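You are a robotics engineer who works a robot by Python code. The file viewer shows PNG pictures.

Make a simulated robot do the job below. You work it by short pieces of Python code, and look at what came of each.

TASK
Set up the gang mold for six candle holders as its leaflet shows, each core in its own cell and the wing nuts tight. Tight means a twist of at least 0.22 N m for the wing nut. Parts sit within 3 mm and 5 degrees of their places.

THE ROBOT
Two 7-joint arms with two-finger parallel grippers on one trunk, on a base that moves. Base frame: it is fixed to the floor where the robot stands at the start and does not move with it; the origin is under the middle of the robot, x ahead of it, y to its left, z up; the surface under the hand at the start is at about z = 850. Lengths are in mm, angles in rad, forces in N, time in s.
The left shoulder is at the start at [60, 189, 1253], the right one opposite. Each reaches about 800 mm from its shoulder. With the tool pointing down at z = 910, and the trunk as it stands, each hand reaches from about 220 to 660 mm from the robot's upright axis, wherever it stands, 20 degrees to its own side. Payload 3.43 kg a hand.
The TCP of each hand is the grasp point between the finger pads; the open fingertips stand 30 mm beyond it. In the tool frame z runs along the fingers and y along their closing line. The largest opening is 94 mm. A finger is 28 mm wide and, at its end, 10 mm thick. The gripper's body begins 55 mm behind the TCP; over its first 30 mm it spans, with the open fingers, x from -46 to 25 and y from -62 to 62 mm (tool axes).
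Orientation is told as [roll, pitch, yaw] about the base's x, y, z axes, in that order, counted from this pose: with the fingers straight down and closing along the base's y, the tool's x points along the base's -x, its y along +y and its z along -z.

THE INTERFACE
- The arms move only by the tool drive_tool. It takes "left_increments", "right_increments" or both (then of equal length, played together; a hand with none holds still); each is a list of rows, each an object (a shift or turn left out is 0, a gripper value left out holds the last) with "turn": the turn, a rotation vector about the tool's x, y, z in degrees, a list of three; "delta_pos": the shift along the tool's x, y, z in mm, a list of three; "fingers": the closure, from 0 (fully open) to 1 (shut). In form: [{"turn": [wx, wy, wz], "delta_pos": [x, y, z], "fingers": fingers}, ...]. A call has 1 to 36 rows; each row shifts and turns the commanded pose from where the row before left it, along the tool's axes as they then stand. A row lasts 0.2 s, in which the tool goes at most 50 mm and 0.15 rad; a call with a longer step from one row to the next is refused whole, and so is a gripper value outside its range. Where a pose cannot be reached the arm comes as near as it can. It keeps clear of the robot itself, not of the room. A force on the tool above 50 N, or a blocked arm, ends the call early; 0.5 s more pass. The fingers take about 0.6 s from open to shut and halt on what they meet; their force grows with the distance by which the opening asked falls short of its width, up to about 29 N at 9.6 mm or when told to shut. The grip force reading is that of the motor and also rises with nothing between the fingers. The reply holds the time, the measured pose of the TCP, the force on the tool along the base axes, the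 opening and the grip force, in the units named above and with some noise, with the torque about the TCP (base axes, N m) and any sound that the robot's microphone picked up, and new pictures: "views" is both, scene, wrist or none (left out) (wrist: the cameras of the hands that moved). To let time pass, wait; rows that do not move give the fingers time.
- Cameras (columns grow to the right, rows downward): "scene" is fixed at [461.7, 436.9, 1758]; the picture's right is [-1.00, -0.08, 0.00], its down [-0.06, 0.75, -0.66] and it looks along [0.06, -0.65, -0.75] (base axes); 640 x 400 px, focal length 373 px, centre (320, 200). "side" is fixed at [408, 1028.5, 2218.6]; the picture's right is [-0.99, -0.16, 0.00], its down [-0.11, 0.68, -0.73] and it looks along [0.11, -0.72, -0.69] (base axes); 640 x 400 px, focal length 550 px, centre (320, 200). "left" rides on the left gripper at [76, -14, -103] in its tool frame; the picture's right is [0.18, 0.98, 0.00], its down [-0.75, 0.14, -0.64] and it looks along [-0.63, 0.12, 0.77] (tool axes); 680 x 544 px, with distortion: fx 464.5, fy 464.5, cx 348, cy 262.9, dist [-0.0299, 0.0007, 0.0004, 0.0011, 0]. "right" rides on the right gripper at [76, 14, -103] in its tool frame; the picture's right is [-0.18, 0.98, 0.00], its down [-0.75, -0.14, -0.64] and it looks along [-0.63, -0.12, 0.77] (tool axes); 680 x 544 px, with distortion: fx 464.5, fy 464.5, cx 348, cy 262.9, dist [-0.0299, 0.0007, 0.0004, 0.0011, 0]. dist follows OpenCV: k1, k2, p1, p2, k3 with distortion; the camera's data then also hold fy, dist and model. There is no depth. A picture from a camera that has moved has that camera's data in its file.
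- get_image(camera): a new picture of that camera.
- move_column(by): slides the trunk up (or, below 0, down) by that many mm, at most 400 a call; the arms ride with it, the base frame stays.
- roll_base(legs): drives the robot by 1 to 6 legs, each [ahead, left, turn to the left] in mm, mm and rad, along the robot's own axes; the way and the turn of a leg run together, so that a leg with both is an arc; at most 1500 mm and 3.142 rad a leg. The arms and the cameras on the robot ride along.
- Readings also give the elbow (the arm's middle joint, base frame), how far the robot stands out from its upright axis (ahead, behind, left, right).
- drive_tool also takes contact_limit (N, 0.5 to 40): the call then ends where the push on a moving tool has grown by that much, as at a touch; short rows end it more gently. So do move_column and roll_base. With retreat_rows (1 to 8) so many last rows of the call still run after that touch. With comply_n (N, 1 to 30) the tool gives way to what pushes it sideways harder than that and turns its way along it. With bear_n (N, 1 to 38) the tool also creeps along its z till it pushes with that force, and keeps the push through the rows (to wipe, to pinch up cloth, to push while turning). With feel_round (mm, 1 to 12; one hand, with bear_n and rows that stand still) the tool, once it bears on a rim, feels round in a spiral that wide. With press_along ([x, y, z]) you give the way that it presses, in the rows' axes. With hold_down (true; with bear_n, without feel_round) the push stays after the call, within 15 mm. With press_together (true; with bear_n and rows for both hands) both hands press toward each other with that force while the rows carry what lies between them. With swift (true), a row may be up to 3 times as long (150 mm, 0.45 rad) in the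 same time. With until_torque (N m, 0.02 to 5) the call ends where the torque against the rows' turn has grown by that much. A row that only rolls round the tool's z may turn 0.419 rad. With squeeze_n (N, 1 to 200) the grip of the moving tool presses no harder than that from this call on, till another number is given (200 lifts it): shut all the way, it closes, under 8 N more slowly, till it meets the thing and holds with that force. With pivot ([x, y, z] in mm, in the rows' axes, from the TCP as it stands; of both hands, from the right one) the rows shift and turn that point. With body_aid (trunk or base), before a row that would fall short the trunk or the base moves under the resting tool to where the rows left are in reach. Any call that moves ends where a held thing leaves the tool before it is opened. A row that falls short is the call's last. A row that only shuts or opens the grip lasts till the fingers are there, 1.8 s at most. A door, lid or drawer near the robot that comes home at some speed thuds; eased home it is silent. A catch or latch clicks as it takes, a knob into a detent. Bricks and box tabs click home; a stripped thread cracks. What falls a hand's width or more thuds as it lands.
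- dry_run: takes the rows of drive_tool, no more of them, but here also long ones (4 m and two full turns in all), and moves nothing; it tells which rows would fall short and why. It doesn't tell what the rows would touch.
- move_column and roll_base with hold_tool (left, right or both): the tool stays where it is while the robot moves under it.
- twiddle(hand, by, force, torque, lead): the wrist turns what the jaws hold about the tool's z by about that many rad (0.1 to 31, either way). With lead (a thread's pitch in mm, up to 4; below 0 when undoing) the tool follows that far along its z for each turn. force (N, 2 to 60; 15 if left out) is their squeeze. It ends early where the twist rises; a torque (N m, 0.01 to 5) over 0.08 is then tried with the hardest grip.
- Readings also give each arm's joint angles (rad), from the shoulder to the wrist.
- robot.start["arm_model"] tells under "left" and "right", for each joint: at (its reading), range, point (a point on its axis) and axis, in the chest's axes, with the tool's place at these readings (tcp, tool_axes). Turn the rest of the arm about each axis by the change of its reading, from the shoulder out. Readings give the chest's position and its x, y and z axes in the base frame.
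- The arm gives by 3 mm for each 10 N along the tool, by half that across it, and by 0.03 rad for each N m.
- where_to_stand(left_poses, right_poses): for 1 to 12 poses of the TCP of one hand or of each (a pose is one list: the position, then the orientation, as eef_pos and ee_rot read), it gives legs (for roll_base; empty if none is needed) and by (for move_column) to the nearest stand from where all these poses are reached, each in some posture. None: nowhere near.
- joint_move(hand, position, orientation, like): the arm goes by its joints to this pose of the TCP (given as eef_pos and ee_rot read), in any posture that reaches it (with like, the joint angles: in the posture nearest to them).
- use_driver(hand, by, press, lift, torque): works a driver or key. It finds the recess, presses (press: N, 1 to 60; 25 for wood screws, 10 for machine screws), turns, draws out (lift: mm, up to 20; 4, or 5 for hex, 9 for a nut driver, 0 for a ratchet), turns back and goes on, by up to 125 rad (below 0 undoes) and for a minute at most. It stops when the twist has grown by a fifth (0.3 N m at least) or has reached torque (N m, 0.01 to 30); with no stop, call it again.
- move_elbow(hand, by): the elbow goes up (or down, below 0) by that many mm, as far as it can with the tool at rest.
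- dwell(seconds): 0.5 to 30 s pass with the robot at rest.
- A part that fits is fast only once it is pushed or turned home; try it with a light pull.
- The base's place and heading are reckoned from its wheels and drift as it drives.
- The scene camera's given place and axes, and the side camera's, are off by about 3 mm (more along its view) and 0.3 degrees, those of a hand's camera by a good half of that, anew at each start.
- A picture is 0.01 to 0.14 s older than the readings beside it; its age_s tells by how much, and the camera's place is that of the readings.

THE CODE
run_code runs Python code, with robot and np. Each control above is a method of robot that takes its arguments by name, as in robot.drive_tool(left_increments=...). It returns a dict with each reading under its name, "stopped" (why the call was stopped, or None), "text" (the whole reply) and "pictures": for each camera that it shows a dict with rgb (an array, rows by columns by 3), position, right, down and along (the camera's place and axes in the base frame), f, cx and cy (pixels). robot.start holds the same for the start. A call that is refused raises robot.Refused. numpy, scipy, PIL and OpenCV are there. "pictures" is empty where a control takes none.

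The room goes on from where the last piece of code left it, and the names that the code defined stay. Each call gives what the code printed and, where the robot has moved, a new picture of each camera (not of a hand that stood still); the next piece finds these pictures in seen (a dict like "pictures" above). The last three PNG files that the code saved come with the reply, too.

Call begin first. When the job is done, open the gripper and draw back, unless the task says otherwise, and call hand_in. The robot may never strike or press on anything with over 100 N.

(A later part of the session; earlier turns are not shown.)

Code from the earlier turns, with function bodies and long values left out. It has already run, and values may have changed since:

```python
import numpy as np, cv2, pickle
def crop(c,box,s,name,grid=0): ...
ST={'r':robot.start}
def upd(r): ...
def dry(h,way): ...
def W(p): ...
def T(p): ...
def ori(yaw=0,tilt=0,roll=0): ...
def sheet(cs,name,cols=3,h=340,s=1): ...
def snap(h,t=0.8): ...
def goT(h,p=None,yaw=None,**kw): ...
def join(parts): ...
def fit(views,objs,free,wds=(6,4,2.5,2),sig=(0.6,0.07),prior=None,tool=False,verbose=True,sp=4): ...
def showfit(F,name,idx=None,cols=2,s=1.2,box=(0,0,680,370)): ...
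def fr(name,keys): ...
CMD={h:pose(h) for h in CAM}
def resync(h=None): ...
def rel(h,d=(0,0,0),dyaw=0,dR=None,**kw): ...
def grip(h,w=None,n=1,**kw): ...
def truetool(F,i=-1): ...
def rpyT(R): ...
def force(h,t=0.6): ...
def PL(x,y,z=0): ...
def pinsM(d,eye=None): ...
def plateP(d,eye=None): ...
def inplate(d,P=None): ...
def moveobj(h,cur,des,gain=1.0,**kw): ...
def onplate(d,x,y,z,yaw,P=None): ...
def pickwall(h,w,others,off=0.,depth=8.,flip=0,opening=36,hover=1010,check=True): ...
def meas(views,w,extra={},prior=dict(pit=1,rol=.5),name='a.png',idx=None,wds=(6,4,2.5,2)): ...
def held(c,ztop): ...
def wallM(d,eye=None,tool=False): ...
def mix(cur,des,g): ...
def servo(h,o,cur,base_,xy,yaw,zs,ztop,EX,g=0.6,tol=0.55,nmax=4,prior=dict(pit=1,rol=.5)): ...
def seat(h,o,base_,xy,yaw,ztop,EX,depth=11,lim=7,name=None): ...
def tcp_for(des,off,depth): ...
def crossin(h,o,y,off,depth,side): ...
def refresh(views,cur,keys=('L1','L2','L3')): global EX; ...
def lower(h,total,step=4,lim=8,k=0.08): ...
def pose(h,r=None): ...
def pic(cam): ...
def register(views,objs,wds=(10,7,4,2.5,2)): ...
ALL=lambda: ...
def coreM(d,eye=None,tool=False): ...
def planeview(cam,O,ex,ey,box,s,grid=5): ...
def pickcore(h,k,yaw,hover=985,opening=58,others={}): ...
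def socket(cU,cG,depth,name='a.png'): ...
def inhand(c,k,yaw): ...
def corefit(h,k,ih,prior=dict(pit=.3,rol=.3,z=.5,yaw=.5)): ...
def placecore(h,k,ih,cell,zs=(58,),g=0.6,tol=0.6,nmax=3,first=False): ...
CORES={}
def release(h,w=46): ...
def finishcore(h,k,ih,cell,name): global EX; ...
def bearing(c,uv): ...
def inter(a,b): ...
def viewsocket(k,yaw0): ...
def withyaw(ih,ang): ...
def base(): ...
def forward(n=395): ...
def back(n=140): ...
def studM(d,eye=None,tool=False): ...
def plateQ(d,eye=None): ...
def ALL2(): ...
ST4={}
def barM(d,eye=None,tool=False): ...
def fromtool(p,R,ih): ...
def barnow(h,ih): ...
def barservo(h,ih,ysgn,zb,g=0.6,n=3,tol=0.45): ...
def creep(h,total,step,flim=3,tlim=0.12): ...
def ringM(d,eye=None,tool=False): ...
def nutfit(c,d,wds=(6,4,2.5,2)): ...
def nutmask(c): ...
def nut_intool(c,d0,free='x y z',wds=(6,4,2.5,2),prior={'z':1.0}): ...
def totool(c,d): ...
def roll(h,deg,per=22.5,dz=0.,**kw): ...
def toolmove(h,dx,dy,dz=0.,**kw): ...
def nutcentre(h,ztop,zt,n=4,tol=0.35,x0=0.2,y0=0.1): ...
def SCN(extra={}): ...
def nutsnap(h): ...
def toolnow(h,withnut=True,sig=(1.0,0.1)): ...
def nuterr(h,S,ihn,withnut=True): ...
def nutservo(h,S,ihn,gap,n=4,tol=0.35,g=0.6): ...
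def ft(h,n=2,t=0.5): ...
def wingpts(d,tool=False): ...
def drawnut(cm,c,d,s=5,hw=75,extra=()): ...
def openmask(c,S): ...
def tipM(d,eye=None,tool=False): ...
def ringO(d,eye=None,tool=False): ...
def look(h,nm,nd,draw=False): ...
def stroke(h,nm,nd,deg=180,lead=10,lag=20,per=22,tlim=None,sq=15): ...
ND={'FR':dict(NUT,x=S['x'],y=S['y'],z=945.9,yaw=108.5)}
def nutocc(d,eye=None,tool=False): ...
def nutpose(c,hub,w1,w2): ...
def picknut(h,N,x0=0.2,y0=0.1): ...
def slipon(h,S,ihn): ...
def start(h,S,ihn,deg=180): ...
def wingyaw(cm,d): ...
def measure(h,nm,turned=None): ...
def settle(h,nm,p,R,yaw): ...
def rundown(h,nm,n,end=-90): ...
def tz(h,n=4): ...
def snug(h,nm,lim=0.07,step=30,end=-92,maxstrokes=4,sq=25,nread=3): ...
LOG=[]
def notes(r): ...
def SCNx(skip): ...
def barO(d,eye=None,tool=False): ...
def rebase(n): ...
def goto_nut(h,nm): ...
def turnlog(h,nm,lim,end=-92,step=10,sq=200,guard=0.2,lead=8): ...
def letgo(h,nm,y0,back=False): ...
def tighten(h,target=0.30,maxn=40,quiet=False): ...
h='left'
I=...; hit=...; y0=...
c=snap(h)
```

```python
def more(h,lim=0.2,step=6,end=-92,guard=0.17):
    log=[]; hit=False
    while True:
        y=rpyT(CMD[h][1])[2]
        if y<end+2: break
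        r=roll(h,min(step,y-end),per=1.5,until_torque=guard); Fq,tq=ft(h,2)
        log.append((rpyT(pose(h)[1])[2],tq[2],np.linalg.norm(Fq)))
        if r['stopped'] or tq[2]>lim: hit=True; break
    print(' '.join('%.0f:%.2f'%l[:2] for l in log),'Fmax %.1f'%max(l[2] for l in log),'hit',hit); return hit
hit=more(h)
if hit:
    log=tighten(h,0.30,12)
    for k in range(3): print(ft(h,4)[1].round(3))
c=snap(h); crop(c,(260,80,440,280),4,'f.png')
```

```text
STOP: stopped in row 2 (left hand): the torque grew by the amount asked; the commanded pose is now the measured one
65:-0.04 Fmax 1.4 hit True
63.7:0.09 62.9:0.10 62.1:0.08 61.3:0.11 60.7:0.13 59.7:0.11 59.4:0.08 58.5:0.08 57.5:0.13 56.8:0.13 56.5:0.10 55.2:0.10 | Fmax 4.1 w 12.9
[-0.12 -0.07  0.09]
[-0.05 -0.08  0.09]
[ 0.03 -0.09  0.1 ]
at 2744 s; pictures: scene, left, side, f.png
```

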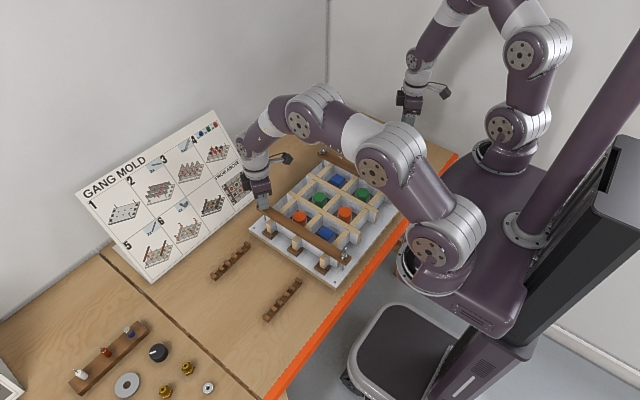

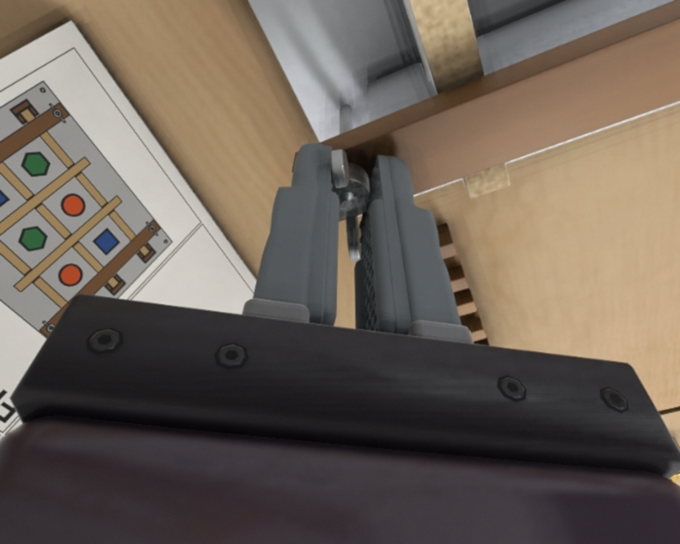

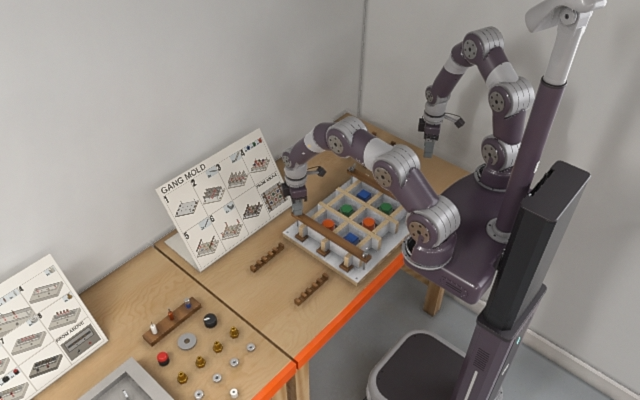

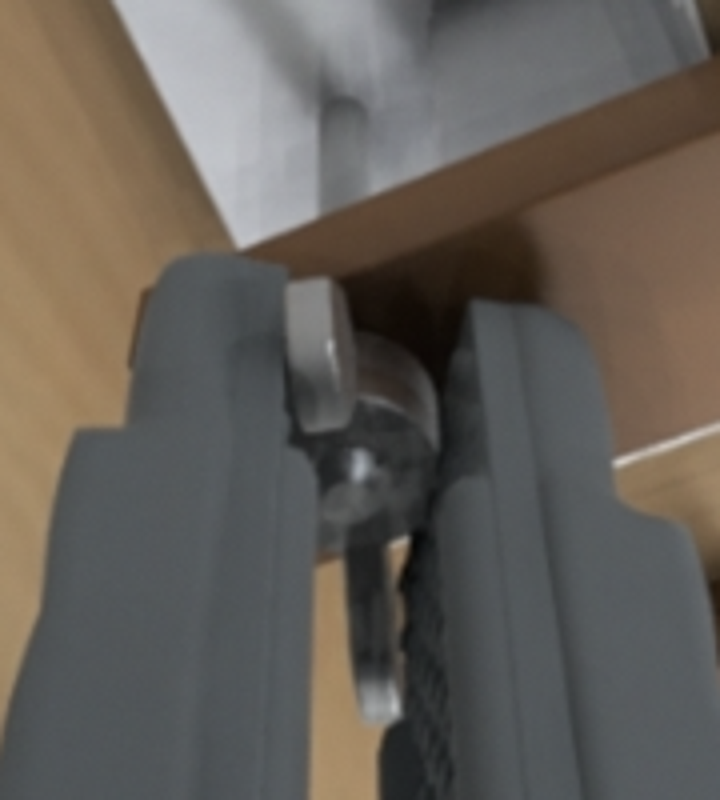

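```python
def tighten(h,target=0.30,end=-92,big=1.2):
    log=[]; step=big; base_=[]; hit=False
    while rpyT(pose(h)[1])[2]>end:
        r=upd(robot.drive_tool(**{h+'_increments':[{'turn':[0,0,step]}]})); notes(r)
        Fq,tq=ft(h,1); t=(tq[2]+T(r[h+'_torque'])[2])/2
        if t>0.16: Fq,tq=ft(h,5); t=tq[2]
        log.append((rpyT(pose(h)[1])[2],t,np.linalg.norm(Fq),ST['r'][h+'_width']))
        if r['stopped'] or np.linalg.norm(Fq)>15: break
        if t>target: hit=True; break
        step=big if t<0.17 else (0.5 if t<0.23 else 0.35)
    resync(h); L=np.array(log)
    print(' '.join('%.0f:%.2f'%(L[i:i+8,0].mean(),L[i:i+8,1].mean()) for i in range(0,len(L)-6,8)),'||',' '.join('%.1f:%.2f'%l[:2] for l in log[-6:]),'| Fmax %.1f w %.1f'%(L[:,2].max(),log[-1][3]),'hit',hit)
    return hit
hit=tighten(h,0.30,end=-60)
for k in range(3): print(ft(h,4)[1].round(3))
c=snap(h); crop(c,(260,80,440,280),4,'f.png'); print(LOG[-3:])
```

```text
50:0.10 40:0.11 31:0.15 || 33.7:0.10 32.5:0.09 31.5:0.12 30.2:0.11 29.0:0.11 28.2:0.42 | Fmax 4.8 w 13.6 hit True
[ 0.08 -0.02  0.39]
[ 0.06 -0.01  0.41]
[0.04 0.01 0.39]
[(2187.7, 'stopped in row 3 (right hand): the torque grew by the amount asked; the commanded pose is now the measured one'), (2653.7, 'stopped in row 3 (left hand): the torque grew by the amount asked; the commanded pose is now the measured one'), (2712.8, 'stopped in row 2 (left hand): the torque grew by the amount asked; the commanded pose is now the measured one')]
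at 2832 s; pictures: scene, left, side, f.png
```

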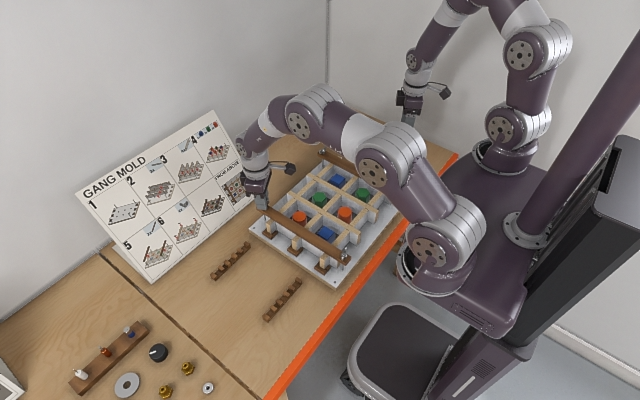

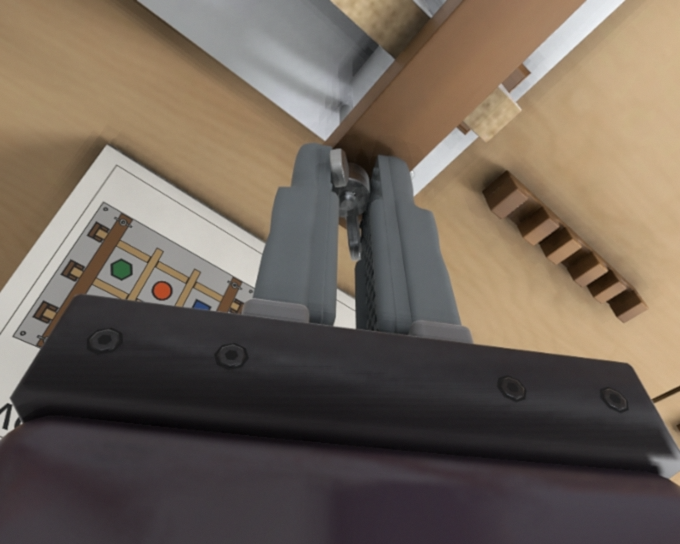

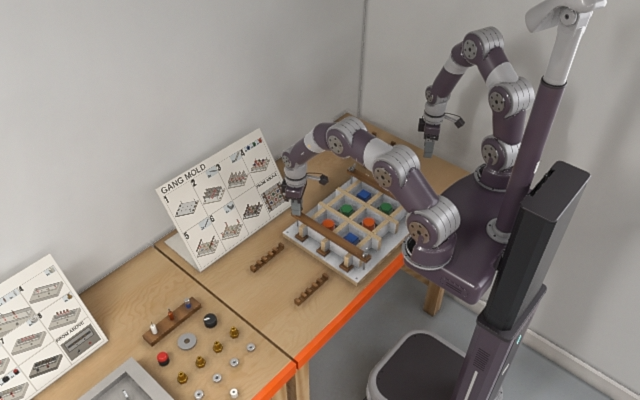

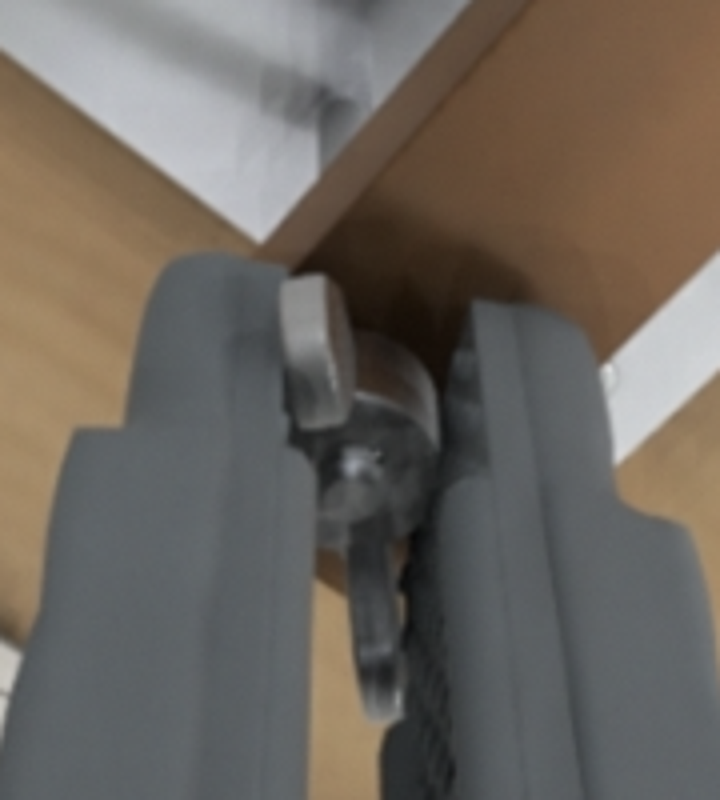

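```python
p,R,I=letgo(h,'FL',101); I.save('g.png')
rel(h,(0,0,45),step=12); goT(h,(620,170,1040),0)
rebase(72); goT('right',(450,-300,1050),30)
h='left'; goto_nut(h,'NL')
p,R,I=measure(h,'NL'); y0=ND['NL']['yaw']-10; settle(h,'NL',p,R,y0); print('zero',ft(h,6)); grip(h,None,squeeze_n=200)
hit=tighten(h,0.30,end=-92,big=1.3)
for k in range(3): print(ft(h,4)[1].round(3))
c=snap(h); crop(c,(260,80,440,280),4,'f.png')
```

```text
FL wings 49 total 1466 z 941.83 (seen 941.42) score 6.6/3.2
base [74.69 -2.92 -0.44] None
register: med 0.21 N 810 yaw -0.11 shift [-1.76 -0.98 -0.38] scatter [0.1  0.17 0.21]
[72.92 -2.97 -0.55]
above NL [-2.56  0.98 30.3 ]
  NL wings 107 total 1079 z 942.90 (seen 941.59) score 6.1/3.4
zero (array([-0.02,  0.01,  0.15]), array([ 0.01,  0.01, -0.  ]))
91:0.00 81:0.06 70:0.05 60:0.05 50:0.05 39:0.06 29:0.06 18:0.06 8:0.06 -2:0.06 -13:0.07 -23:0.07 -34:0.07 -44:0.07 -54:0.07 -65:0.07 -75:0.07 -86:0.08 || -86.0:0.07 -87.3:0.11 -88.8:0.08 -90.1:0.08 -91.6:0.08 -92.4:0.10 | Fmax 5.9 w 13.5 hit False
[-0.01 -0.01  0.07]
[-0.03  0.03  0.06]
[-0.03  0.05  0.06]
at 3012 s; pictures: scene, right, left, side, g.png, f.png
```

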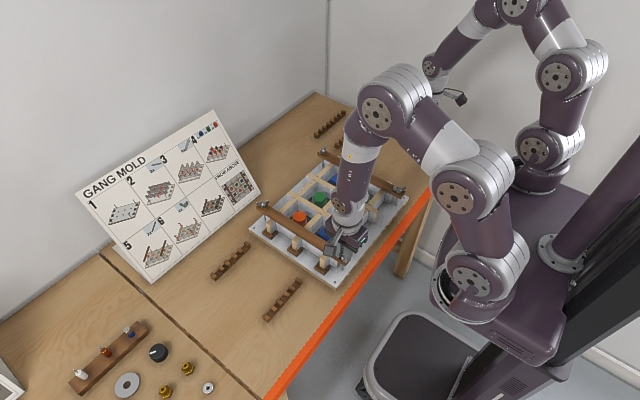

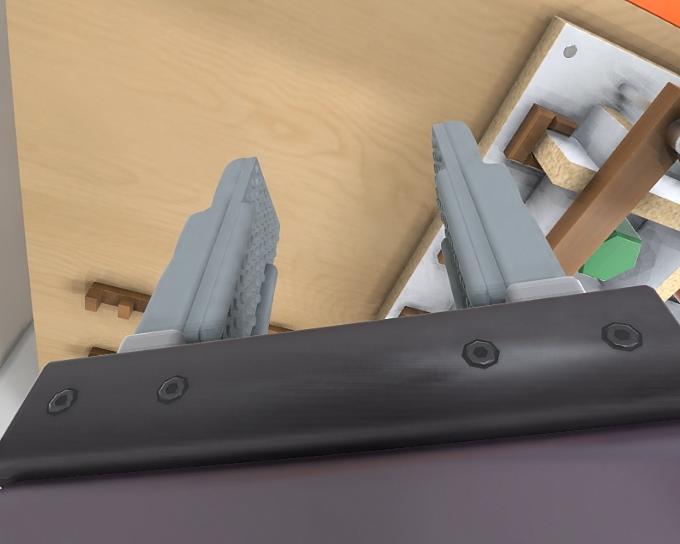

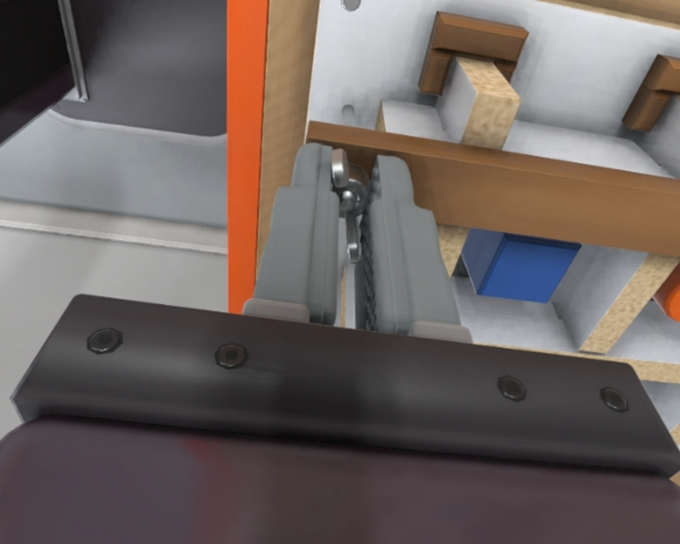

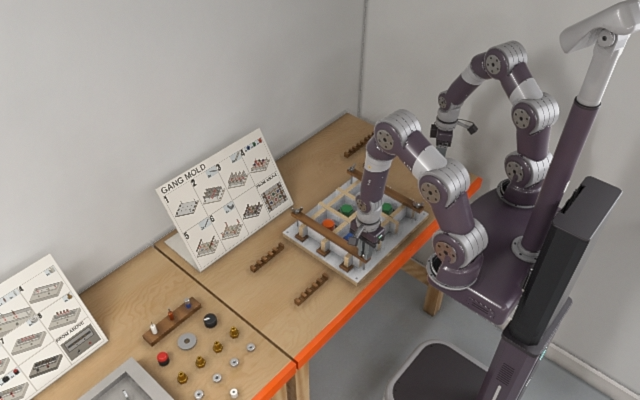

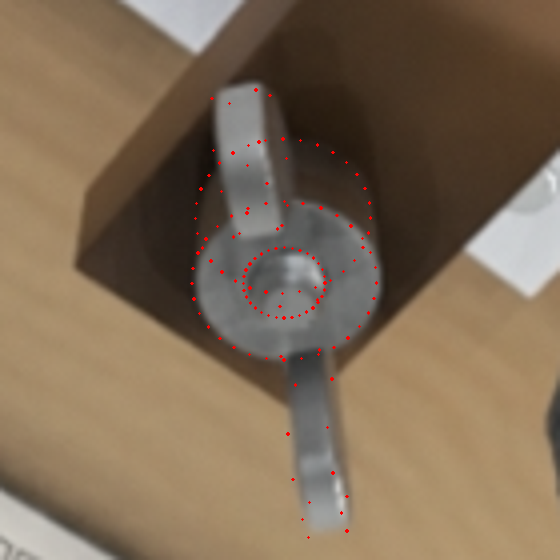

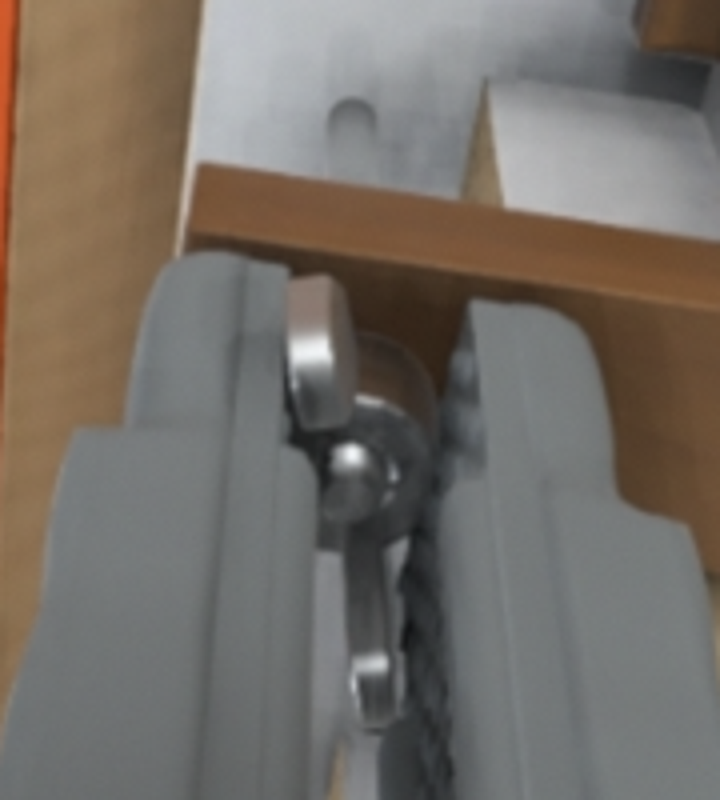

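```python
for k in range(2):
    p,R,I=letgo(h,'NL',y0,back=True)
    y0=ND['NL']['yaw']-10; settle(h,'NL',p,R,y0); print('zero',ft(h,6)); grip(h,None,squeeze_n=200)
    hit=tighten(h,0.30,end=-92,big=1.2)
    if hit: break
for k in range(3): print(ft(h,4)[1].round(3))
c=snap(h); crop(c,(260,80,440,280),4,'f.png'); print(LOG[-2:])
```

```text
NL wings 107 total 1259 z 942.40 (seen 943.31) score 6.9/2.8
zero (array([ 0.05, -0.1 ,  0.05]), array([-0., -0., -0.]))
92:-0.00 82:0.07 73:0.10 63:0.09 54:0.14 || 56.5:0.10 55.3:0.10 54.2:0.12 52.9:0.12 51.8:0.12 50.7:0.33 | Fmax 5.5 w 13.3 hit True
[0.08 0.04 0.33]
[0.09 0.04 0.3 ]
[0.11 0.05 0.29]
[(2653.7, 'stopped in row 3 (left hand): the torque grew by the amount asked; the commanded pose is now the measured one'), (2712.8, 'stopped in row 2 (left hand): the torque grew by the amount asked; the commanded pose is now the measured one')]
at 3070 s; pictures: scene, left, side, f.png
```

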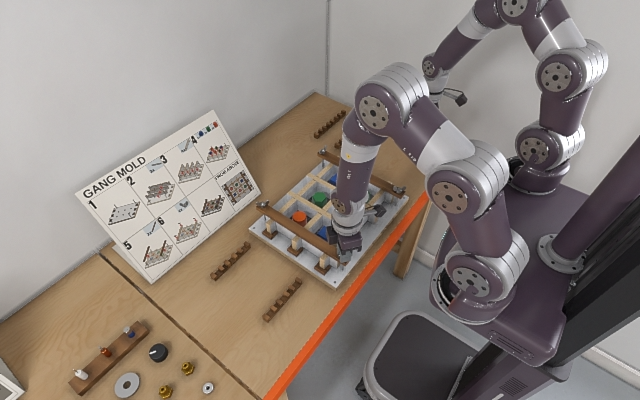

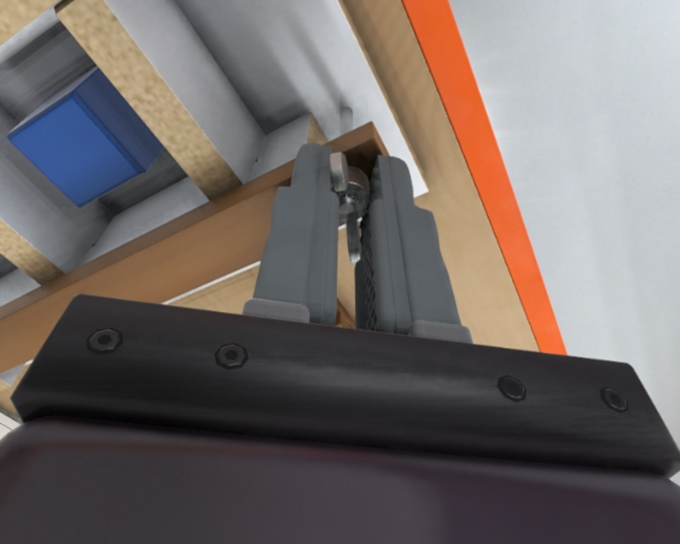

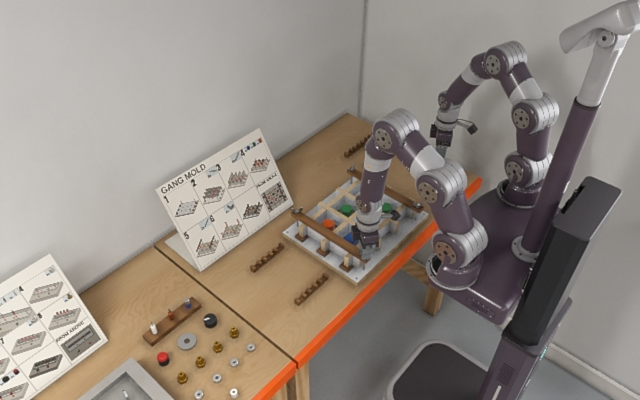

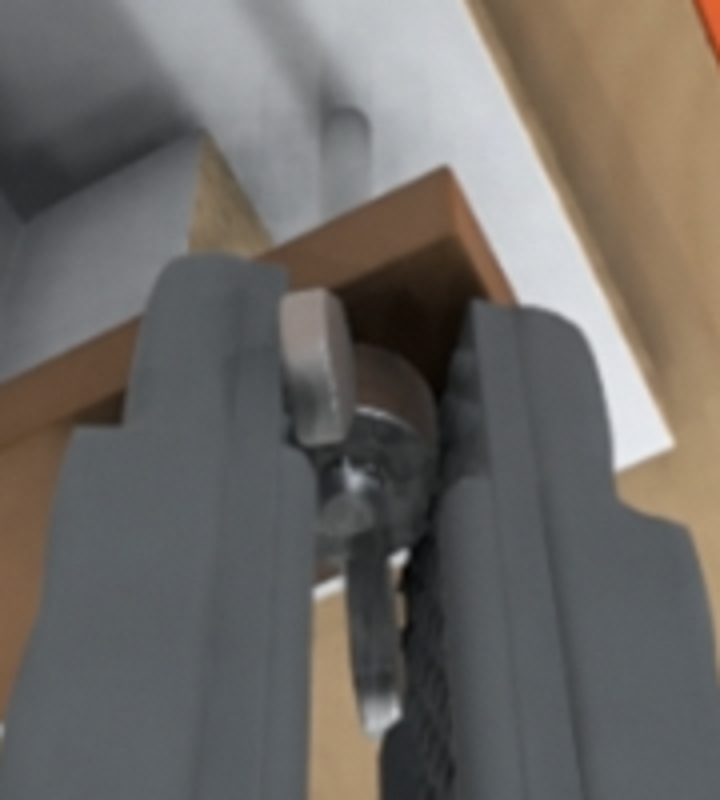

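```python
r=upd(robot.drive_tool(left_increments=[{'turn':[0,0,0.3]}])); notes(r)
for k in range(3): print(ft(h,4)[1].round(3))
resync(h); p,R,I=letgo(h,'NL',y0); I.save('g.png')
rel(h,(0,0,45),step=12); goT(h,(450,200,1040),0)
rebase(150); goT('right',(500,-300,1050),30)
def recheck(h,nm):
    goto_nut(h,nm); p,R,I=measure(h,nm); a0=ND[nm]['yaw']; y0=a0-14; settle(h,nm,p,R,y0); print('zero',ft(h,6)[1]); grip(h,None,squeeze_n=200)
    hit=tighten(h,0.29,end=y0-25,big=1.0)
    print('holds',[round(float(ft(h,4)[1][2]),3) for k in range(3)])
    p,R,I=letgo(h,nm,y0); print('wings before/after',a0,ND[nm]['yaw'])
    rel(h,(0,0,45),step=12); return I
I=recheck('left','FL'); I.save('f.png')
```

```text
[0.08 0.05 0.28]
[0.06 0.06 0.28]
[0.05 0.06 0.29]
  NL wings 71 total 1295 z 942.30 (seen 942.83) score 7.0/3.5
base [144.71   0.55  -0.37] None
register: med 0.22 N 818 yaw 0.21 shift [ 1.22  0.01 -0.58] scatter [0.17 0.32 0.32]
[145.94  -0.92  -0.17]
above FL [ 0.68 -0.72 30.55]
  FL wings 50 total 1466 z 941.83 (seen 942.15) score 6.7/3.0
zero [-0.01  0.    0.01]
32:0.06 || 32.9:-0.02 31.9:-0.03 31.0:-0.02 30.1:0.15 29.5:0.12 28.5:0.34 | Fmax 3.8 w 13.6 hit True
holds [0.31, 0.323, 0.325]
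  FL wings 49 total 1467 z 941.82 (seen 942.08) score 6.6/3.1
wings before/after 50.0 49.0
at 3124 s; pictures: scene, right, left, side, g.png, f.png
```

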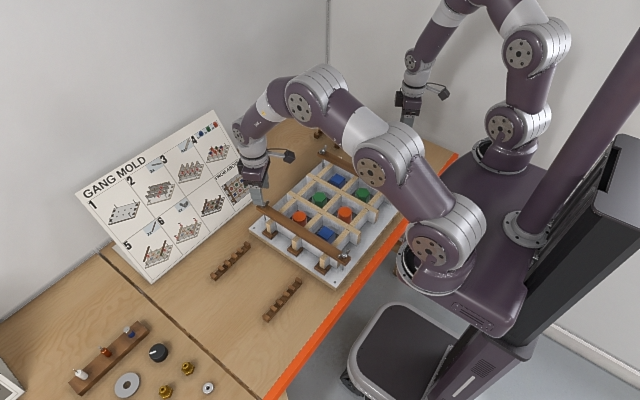

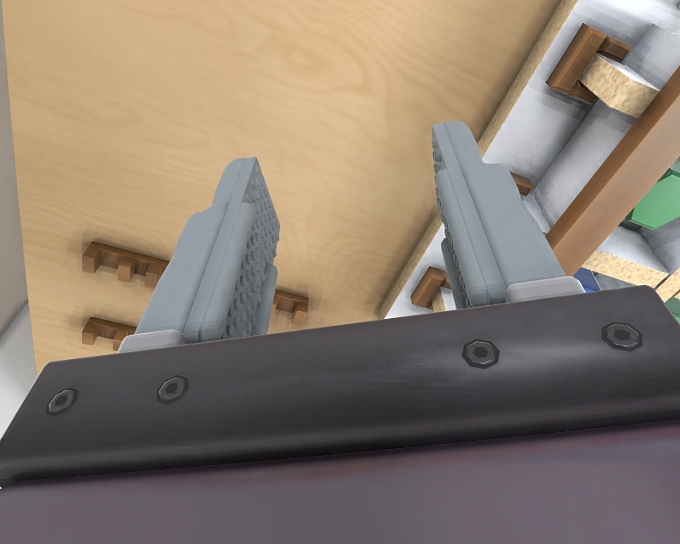

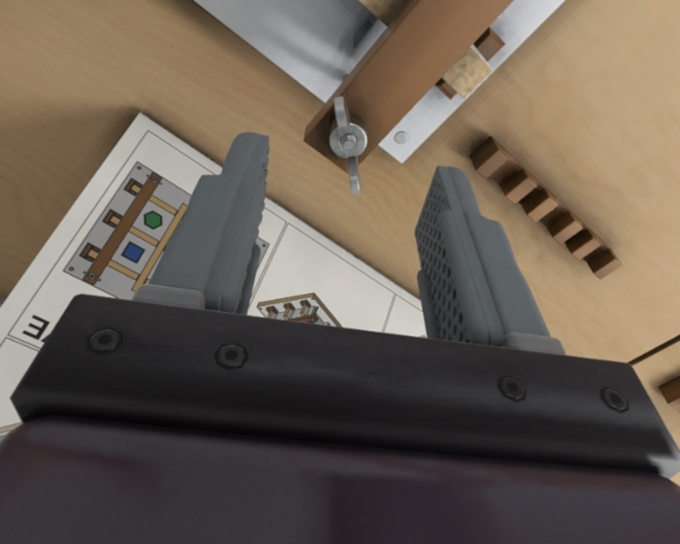

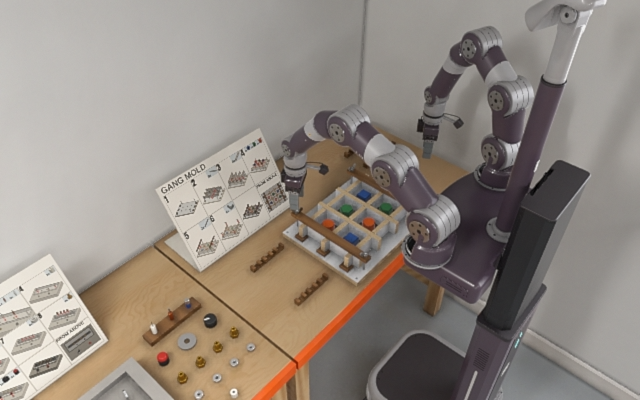

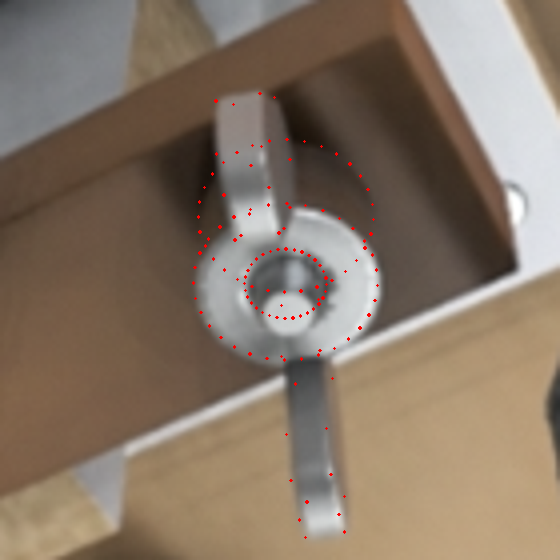

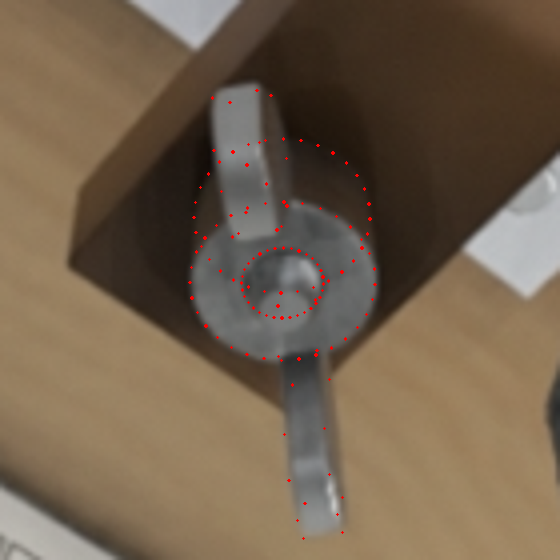

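```python
goT('left',(620,200,1040),0); goT('left',(500,300,1050),-30)
I1=recheck('right','FR'); goT('right',(620,-170,1040),30)
rebase(72); goT('right',(450,-300,1050),30)
h='left'; nm='NL'
goto_nut(h,nm); p,R,I=measure(h,nm); a0=ND[nm]['yaw']; y0=a0-14; settle(h,nm,p,R,y0); print('zero',ft(h,6)[1]); grip(h,None,squeeze_n=200)
hit=tighten(h,0.33,end=y0-25,big=1.0)
print('holds',[round(float(ft(h,4)[1][2]),3) for k in range(5)])
sheet([I1,I],'f.png',cols=2); print(LOG[-2:])
```

```text
above FR [-1.5   0.39 29.45]
  FR wings 89 total 558 z 942.25 (seen 943.05) score 6.9/3.4
zero [-0.01  0.   -0.01]
71:0.10 || 72.8:-0.01 72.0:0.02 71.0:0.03 70.0:0.14 69.4:0.18 68.9:0.32 | Fmax 3.5 w 13.3 hit True
holds [0.295, 0.275, 0.27]
  FR wings 89 total 558 z 942.25 (seen 942.98) score 7.0/3.1
wings before/after 89.0 89.0
base [74.57 -4.01 -0.45] None
register: med 0.22 N 845 yaw 0.03 shift [-0.37  0.12 -0.42] scatter [0.23 0.2  0.24]
[74.2  -4.15 -0.42]
above NL [-1.74  0.39 29.71]
  NL wings 72 total 1295 z 942.30 (seen 942.29) score 6.5/3.2
zero [ 0.01  0.   -0.  ]
54:0.07 || 54.4:-0.02 53.3:0.09 52.6:0.12 51.5:0.22 51.4:0.23 51.0:0.36 | Fmax 5.4 w 13.8 hit True
holds [0.353, 0.365, 0.333, 0.333, 0.32]
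[(2653.7, 'stopped in row 3 (left hand): the torque grew by the amount asked; the commanded pose is now the measured one'), (2712.8, 'stopped in row 2 (left hand): the torque grew by the amount asked; the commanded pose is now the measured one')]
at 3209 s; pictures: scene, right, left, side, f.png
```

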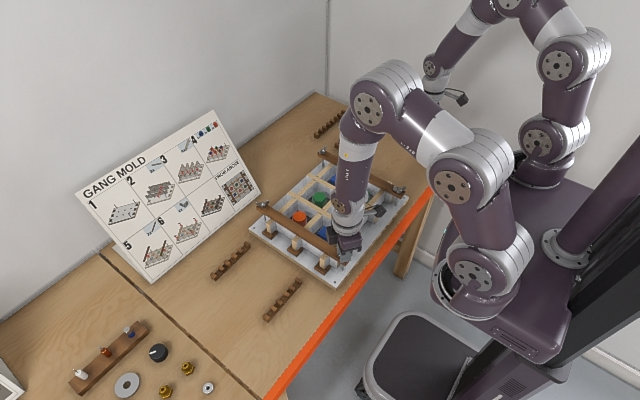

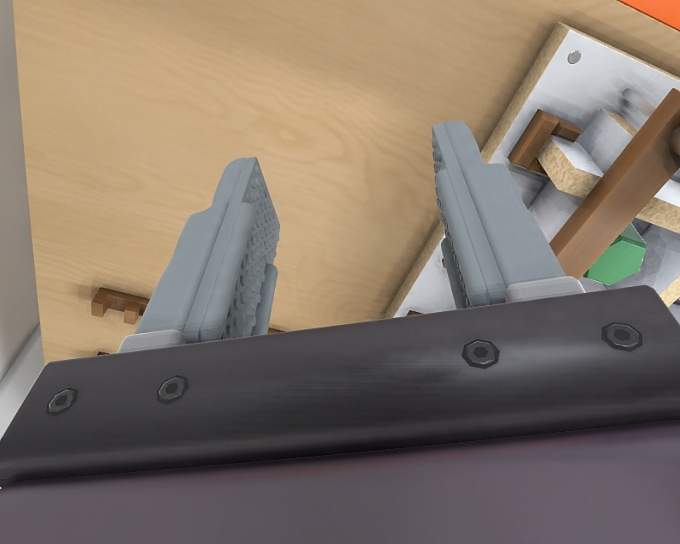

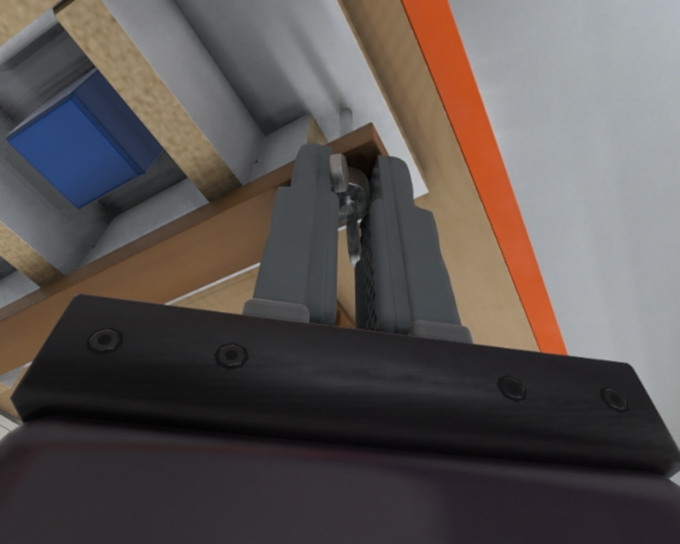

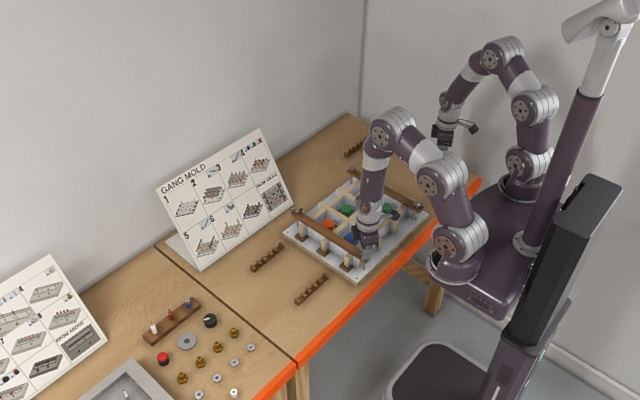

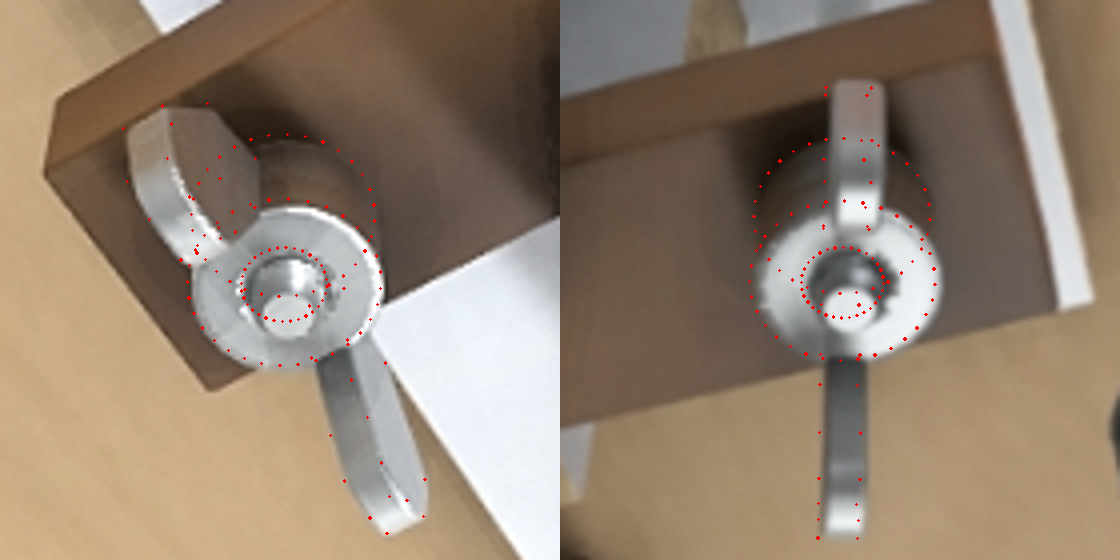

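```python
p,R,I=letgo(h,'NL',y0); rel(h,(0,0,45),step=12); goT(h,(450,200,1040),0)
rebase(150); goT('left',(450,380,1060),-30); grip('left',94)
h='right'; grip(h,94); FVW=[]
for p,y in [((470,-70,1025),0),((470,80,1025),0),((590,90,1025),10),((600,-70,1025),0),((480,-110,1025),-85),((640,-110,1025),-85),((560,-170,1025),80),((560,90,1025),80),((470,110,1025),90)]:
    t=dry(h,[(W(p),ori(y))])
    if not t.startswith('every'): print(p,t[:100]); continue
    goT(h,p,y); FVW.append(snap(h))
o=SCN(); free=[]
for k in ('L1','L2','L3','C1','C2','C3','C4'): free+=fr(k,'x y z yaw')
for k in CORES: free+=fr(k,'x y z')+(fr(k,'yaw') if k[0]!='o' else [])
for k in ('BR','BL'): free+=fr(k,'x y z yaw pit')
F=fit(FVW,o,free,wds=(5,3,2),sig=(1.5,0.12),verbose=False,prior={'x':2,'y':2,'z':2,'yaw':2,'pit':1}); print(F['med'],F['N'])
for k in list(('L1','L2','L3','C1','C2','C3','C4','BR','BL'))+list(CORES): print(k,inplate(F['D'][k]))
showfit(F,'f.png',cols=3,s=0.86)
```

```text
NL wings 71 total 1296 z 942.30 (seen 942.65) score 7.0/3.6
base [145.98   2.22  -0.71] None
register: med 0.23 N 836 yaw -0.20 shift [ 0.52  0.03 -0.87] scatter [0.1  0.11 0.63]
[146.59   3.73  -0.91]
0.18189513633137705 5800
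L1 [ 96.52   0.62  49.9  -89.95   0.     0.  ]
L2 [  0.38   0.58  49.66 -89.92   0.     0.  ]
L3 [-95.94  -0.09  49.68 -89.91   0.     0.  ]
C1 [  0.27 144.58  49.88  -0.     0.     0.  ]
C2 [-0.16 48.45 49.77  0.08  0.    0.  ]
C3 [  0.22 -47.67  49.94   0.15   0.     0.  ]
C4 [   0.15 -143.8    49.88    0.4     0.      0.  ]
BR [  -0.1  -145.45   63.93   -0.02   -0.08    0.  ]
BL [ -0.9  146.52  62.59   0.04   0.11   0.  ]
g1 [-48.5  -95.62  -0.27   0.34   0.     0.  ]
b1 [ 47.93 -96.24  -0.64   0.43   0.     0.  ]
b2 [-48.42  96.35  -0.82  -0.21   0.     0.  ]
o1 [-48.12   0.46   0.03   0.     0.     0.  ]
g2 [47.82 -0.15 -0.08  0.71  0.    0.  ]
o2 [48.32 96.07 -0.48  0.    0.    0.  ]
at 3251 s; pictures: scene, right, left, side, f.png
```

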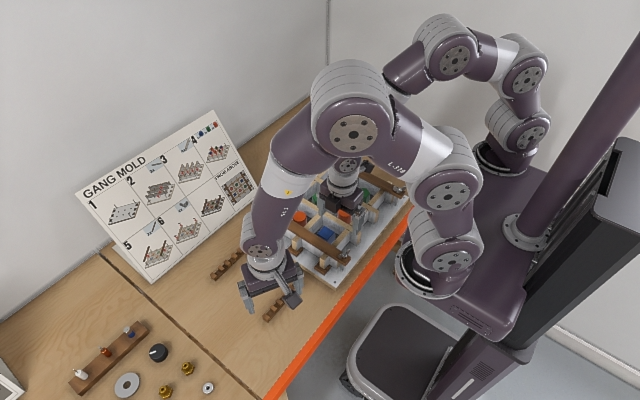

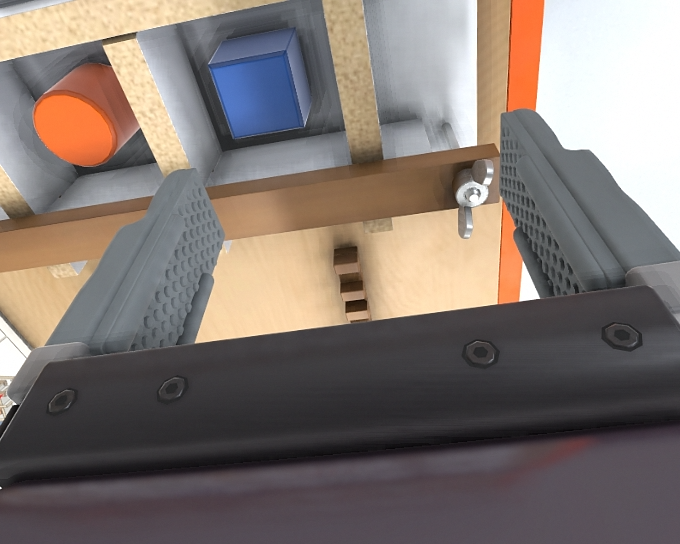

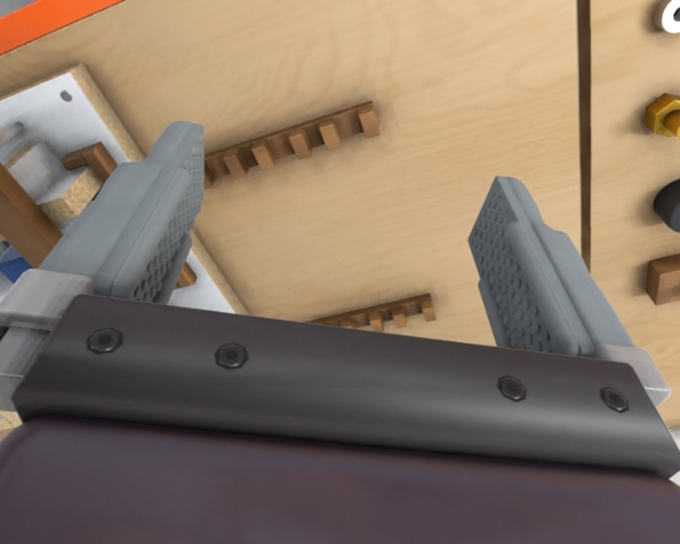

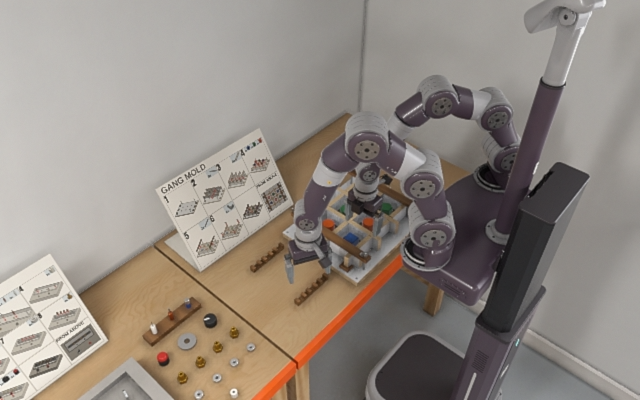

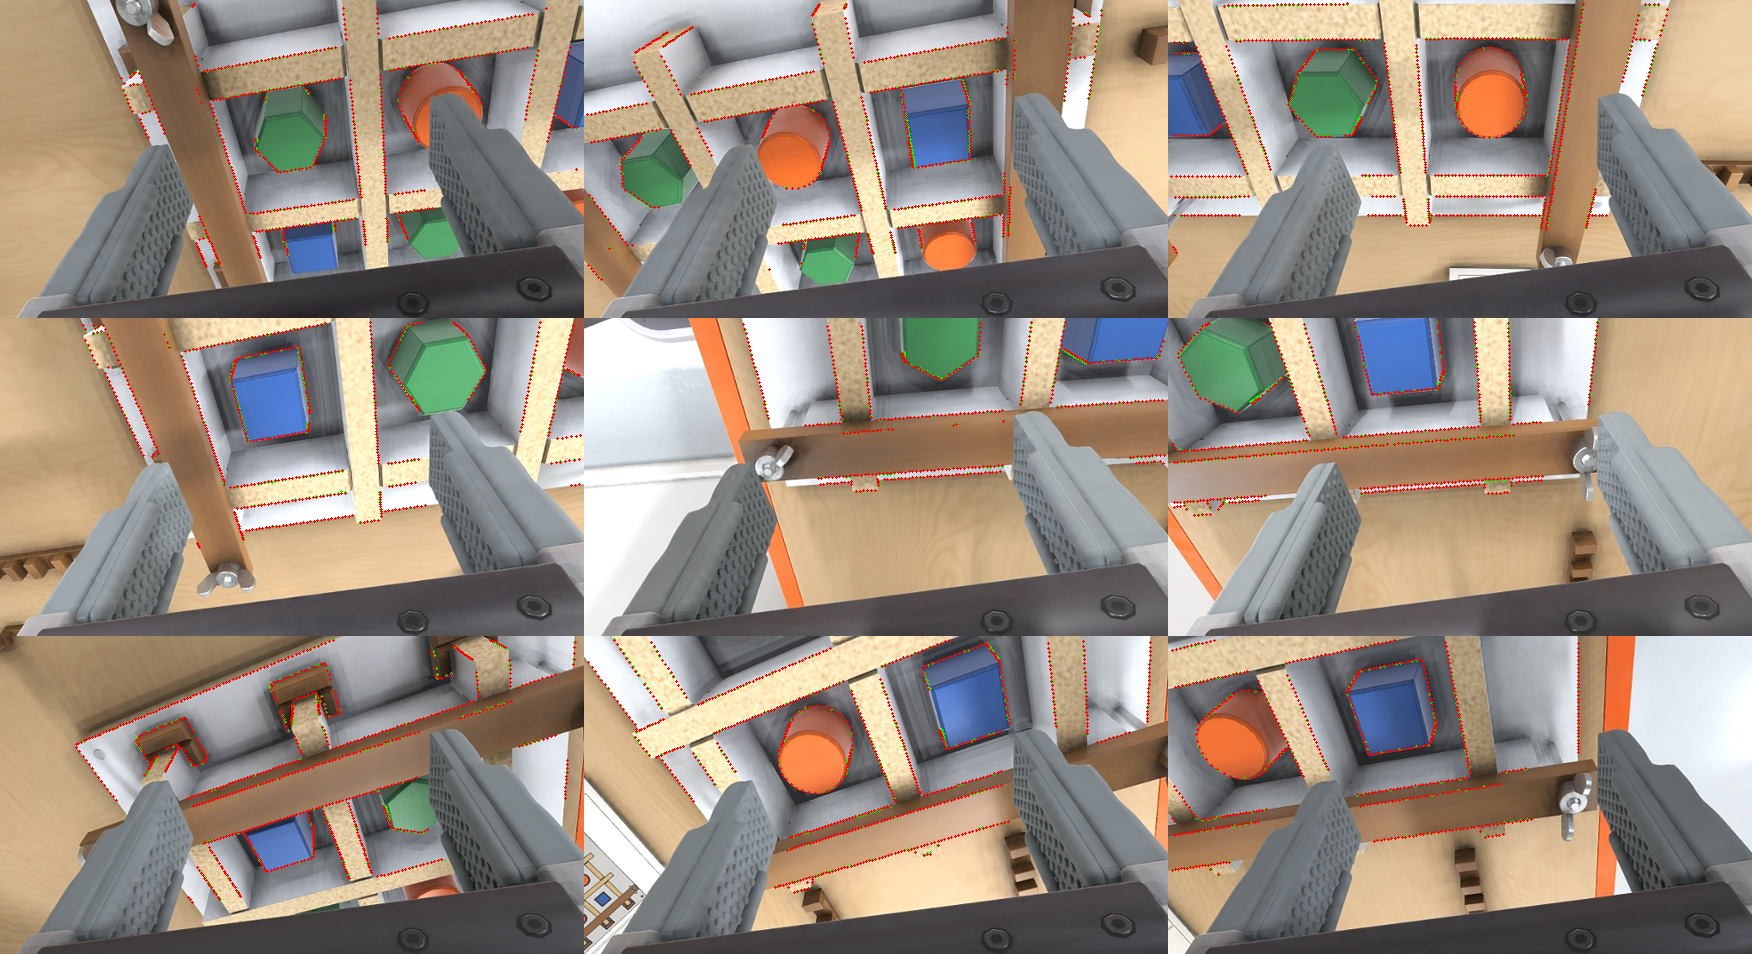

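```python
V2=[]
for p,y in [((500,150,1015),0),((600,150,1015),0),((520,165,1015),-85),((590,165,1015),-85),((470,150,1015),-140)]:
    t=dry(h,[(W(p),ori(y))])
    if not t.startswith('every'): print(p,t[:100]); continue
    goT(h,p,y); V2.append(snap(h))
o=SCN()
for k in F['D']: o[k]=(o[k][0],F['D'][k])
p=PL(-0.5,145.3,63.9); o['BL']=(barM,dict(F['D']['BL'],x=float(p[0]),y=float(p[1]),z=float(p[2]),w=25.6))
def nutocc2(d,eye=None,tool=False):
    P=np.vstack(wingpts(ND[d['nm']])); return P,[(list(range(len(P))),None,0)],[]
for k in ND: o['n'+k]=(nutocc2,dict(nm=k,x=ST4[k]['x'],y=ST4[k]['y']))
F2=fit(V2+[FVW[i] for i in (1,2,7,8)],o,fr('BL','x y z yaw pit w'),wds=(4,3,2),sig=(1.5,0.12),prior={'x':2,'y':2,'z':1,'yaw':2,'pit':1,'w':0.3}); print(inplate(F2['D']['BL']))
showfit(F2,'f.png',idx=range(len(V2)),cols=2,s=1.25)
```

```text
(470, 150, 1015) right hand would fall short: row 6, 7, 8 (row 6: joint 7 at its end (1 is at the shoulder); short by
N 5937 med 0.21 BL.x=562.34(0.21) BL.y=155.12(0.04) BL.z=931.71(0.08) BL.yaw=-1.14(0.02) BL.pit=0.01(0.05) BL.w=25.62(0.03)
[  0.04 145.84  63.69  -0.04   0.01   0.  ]
at 3262 s; pictures: scene, right, side, f.png
```

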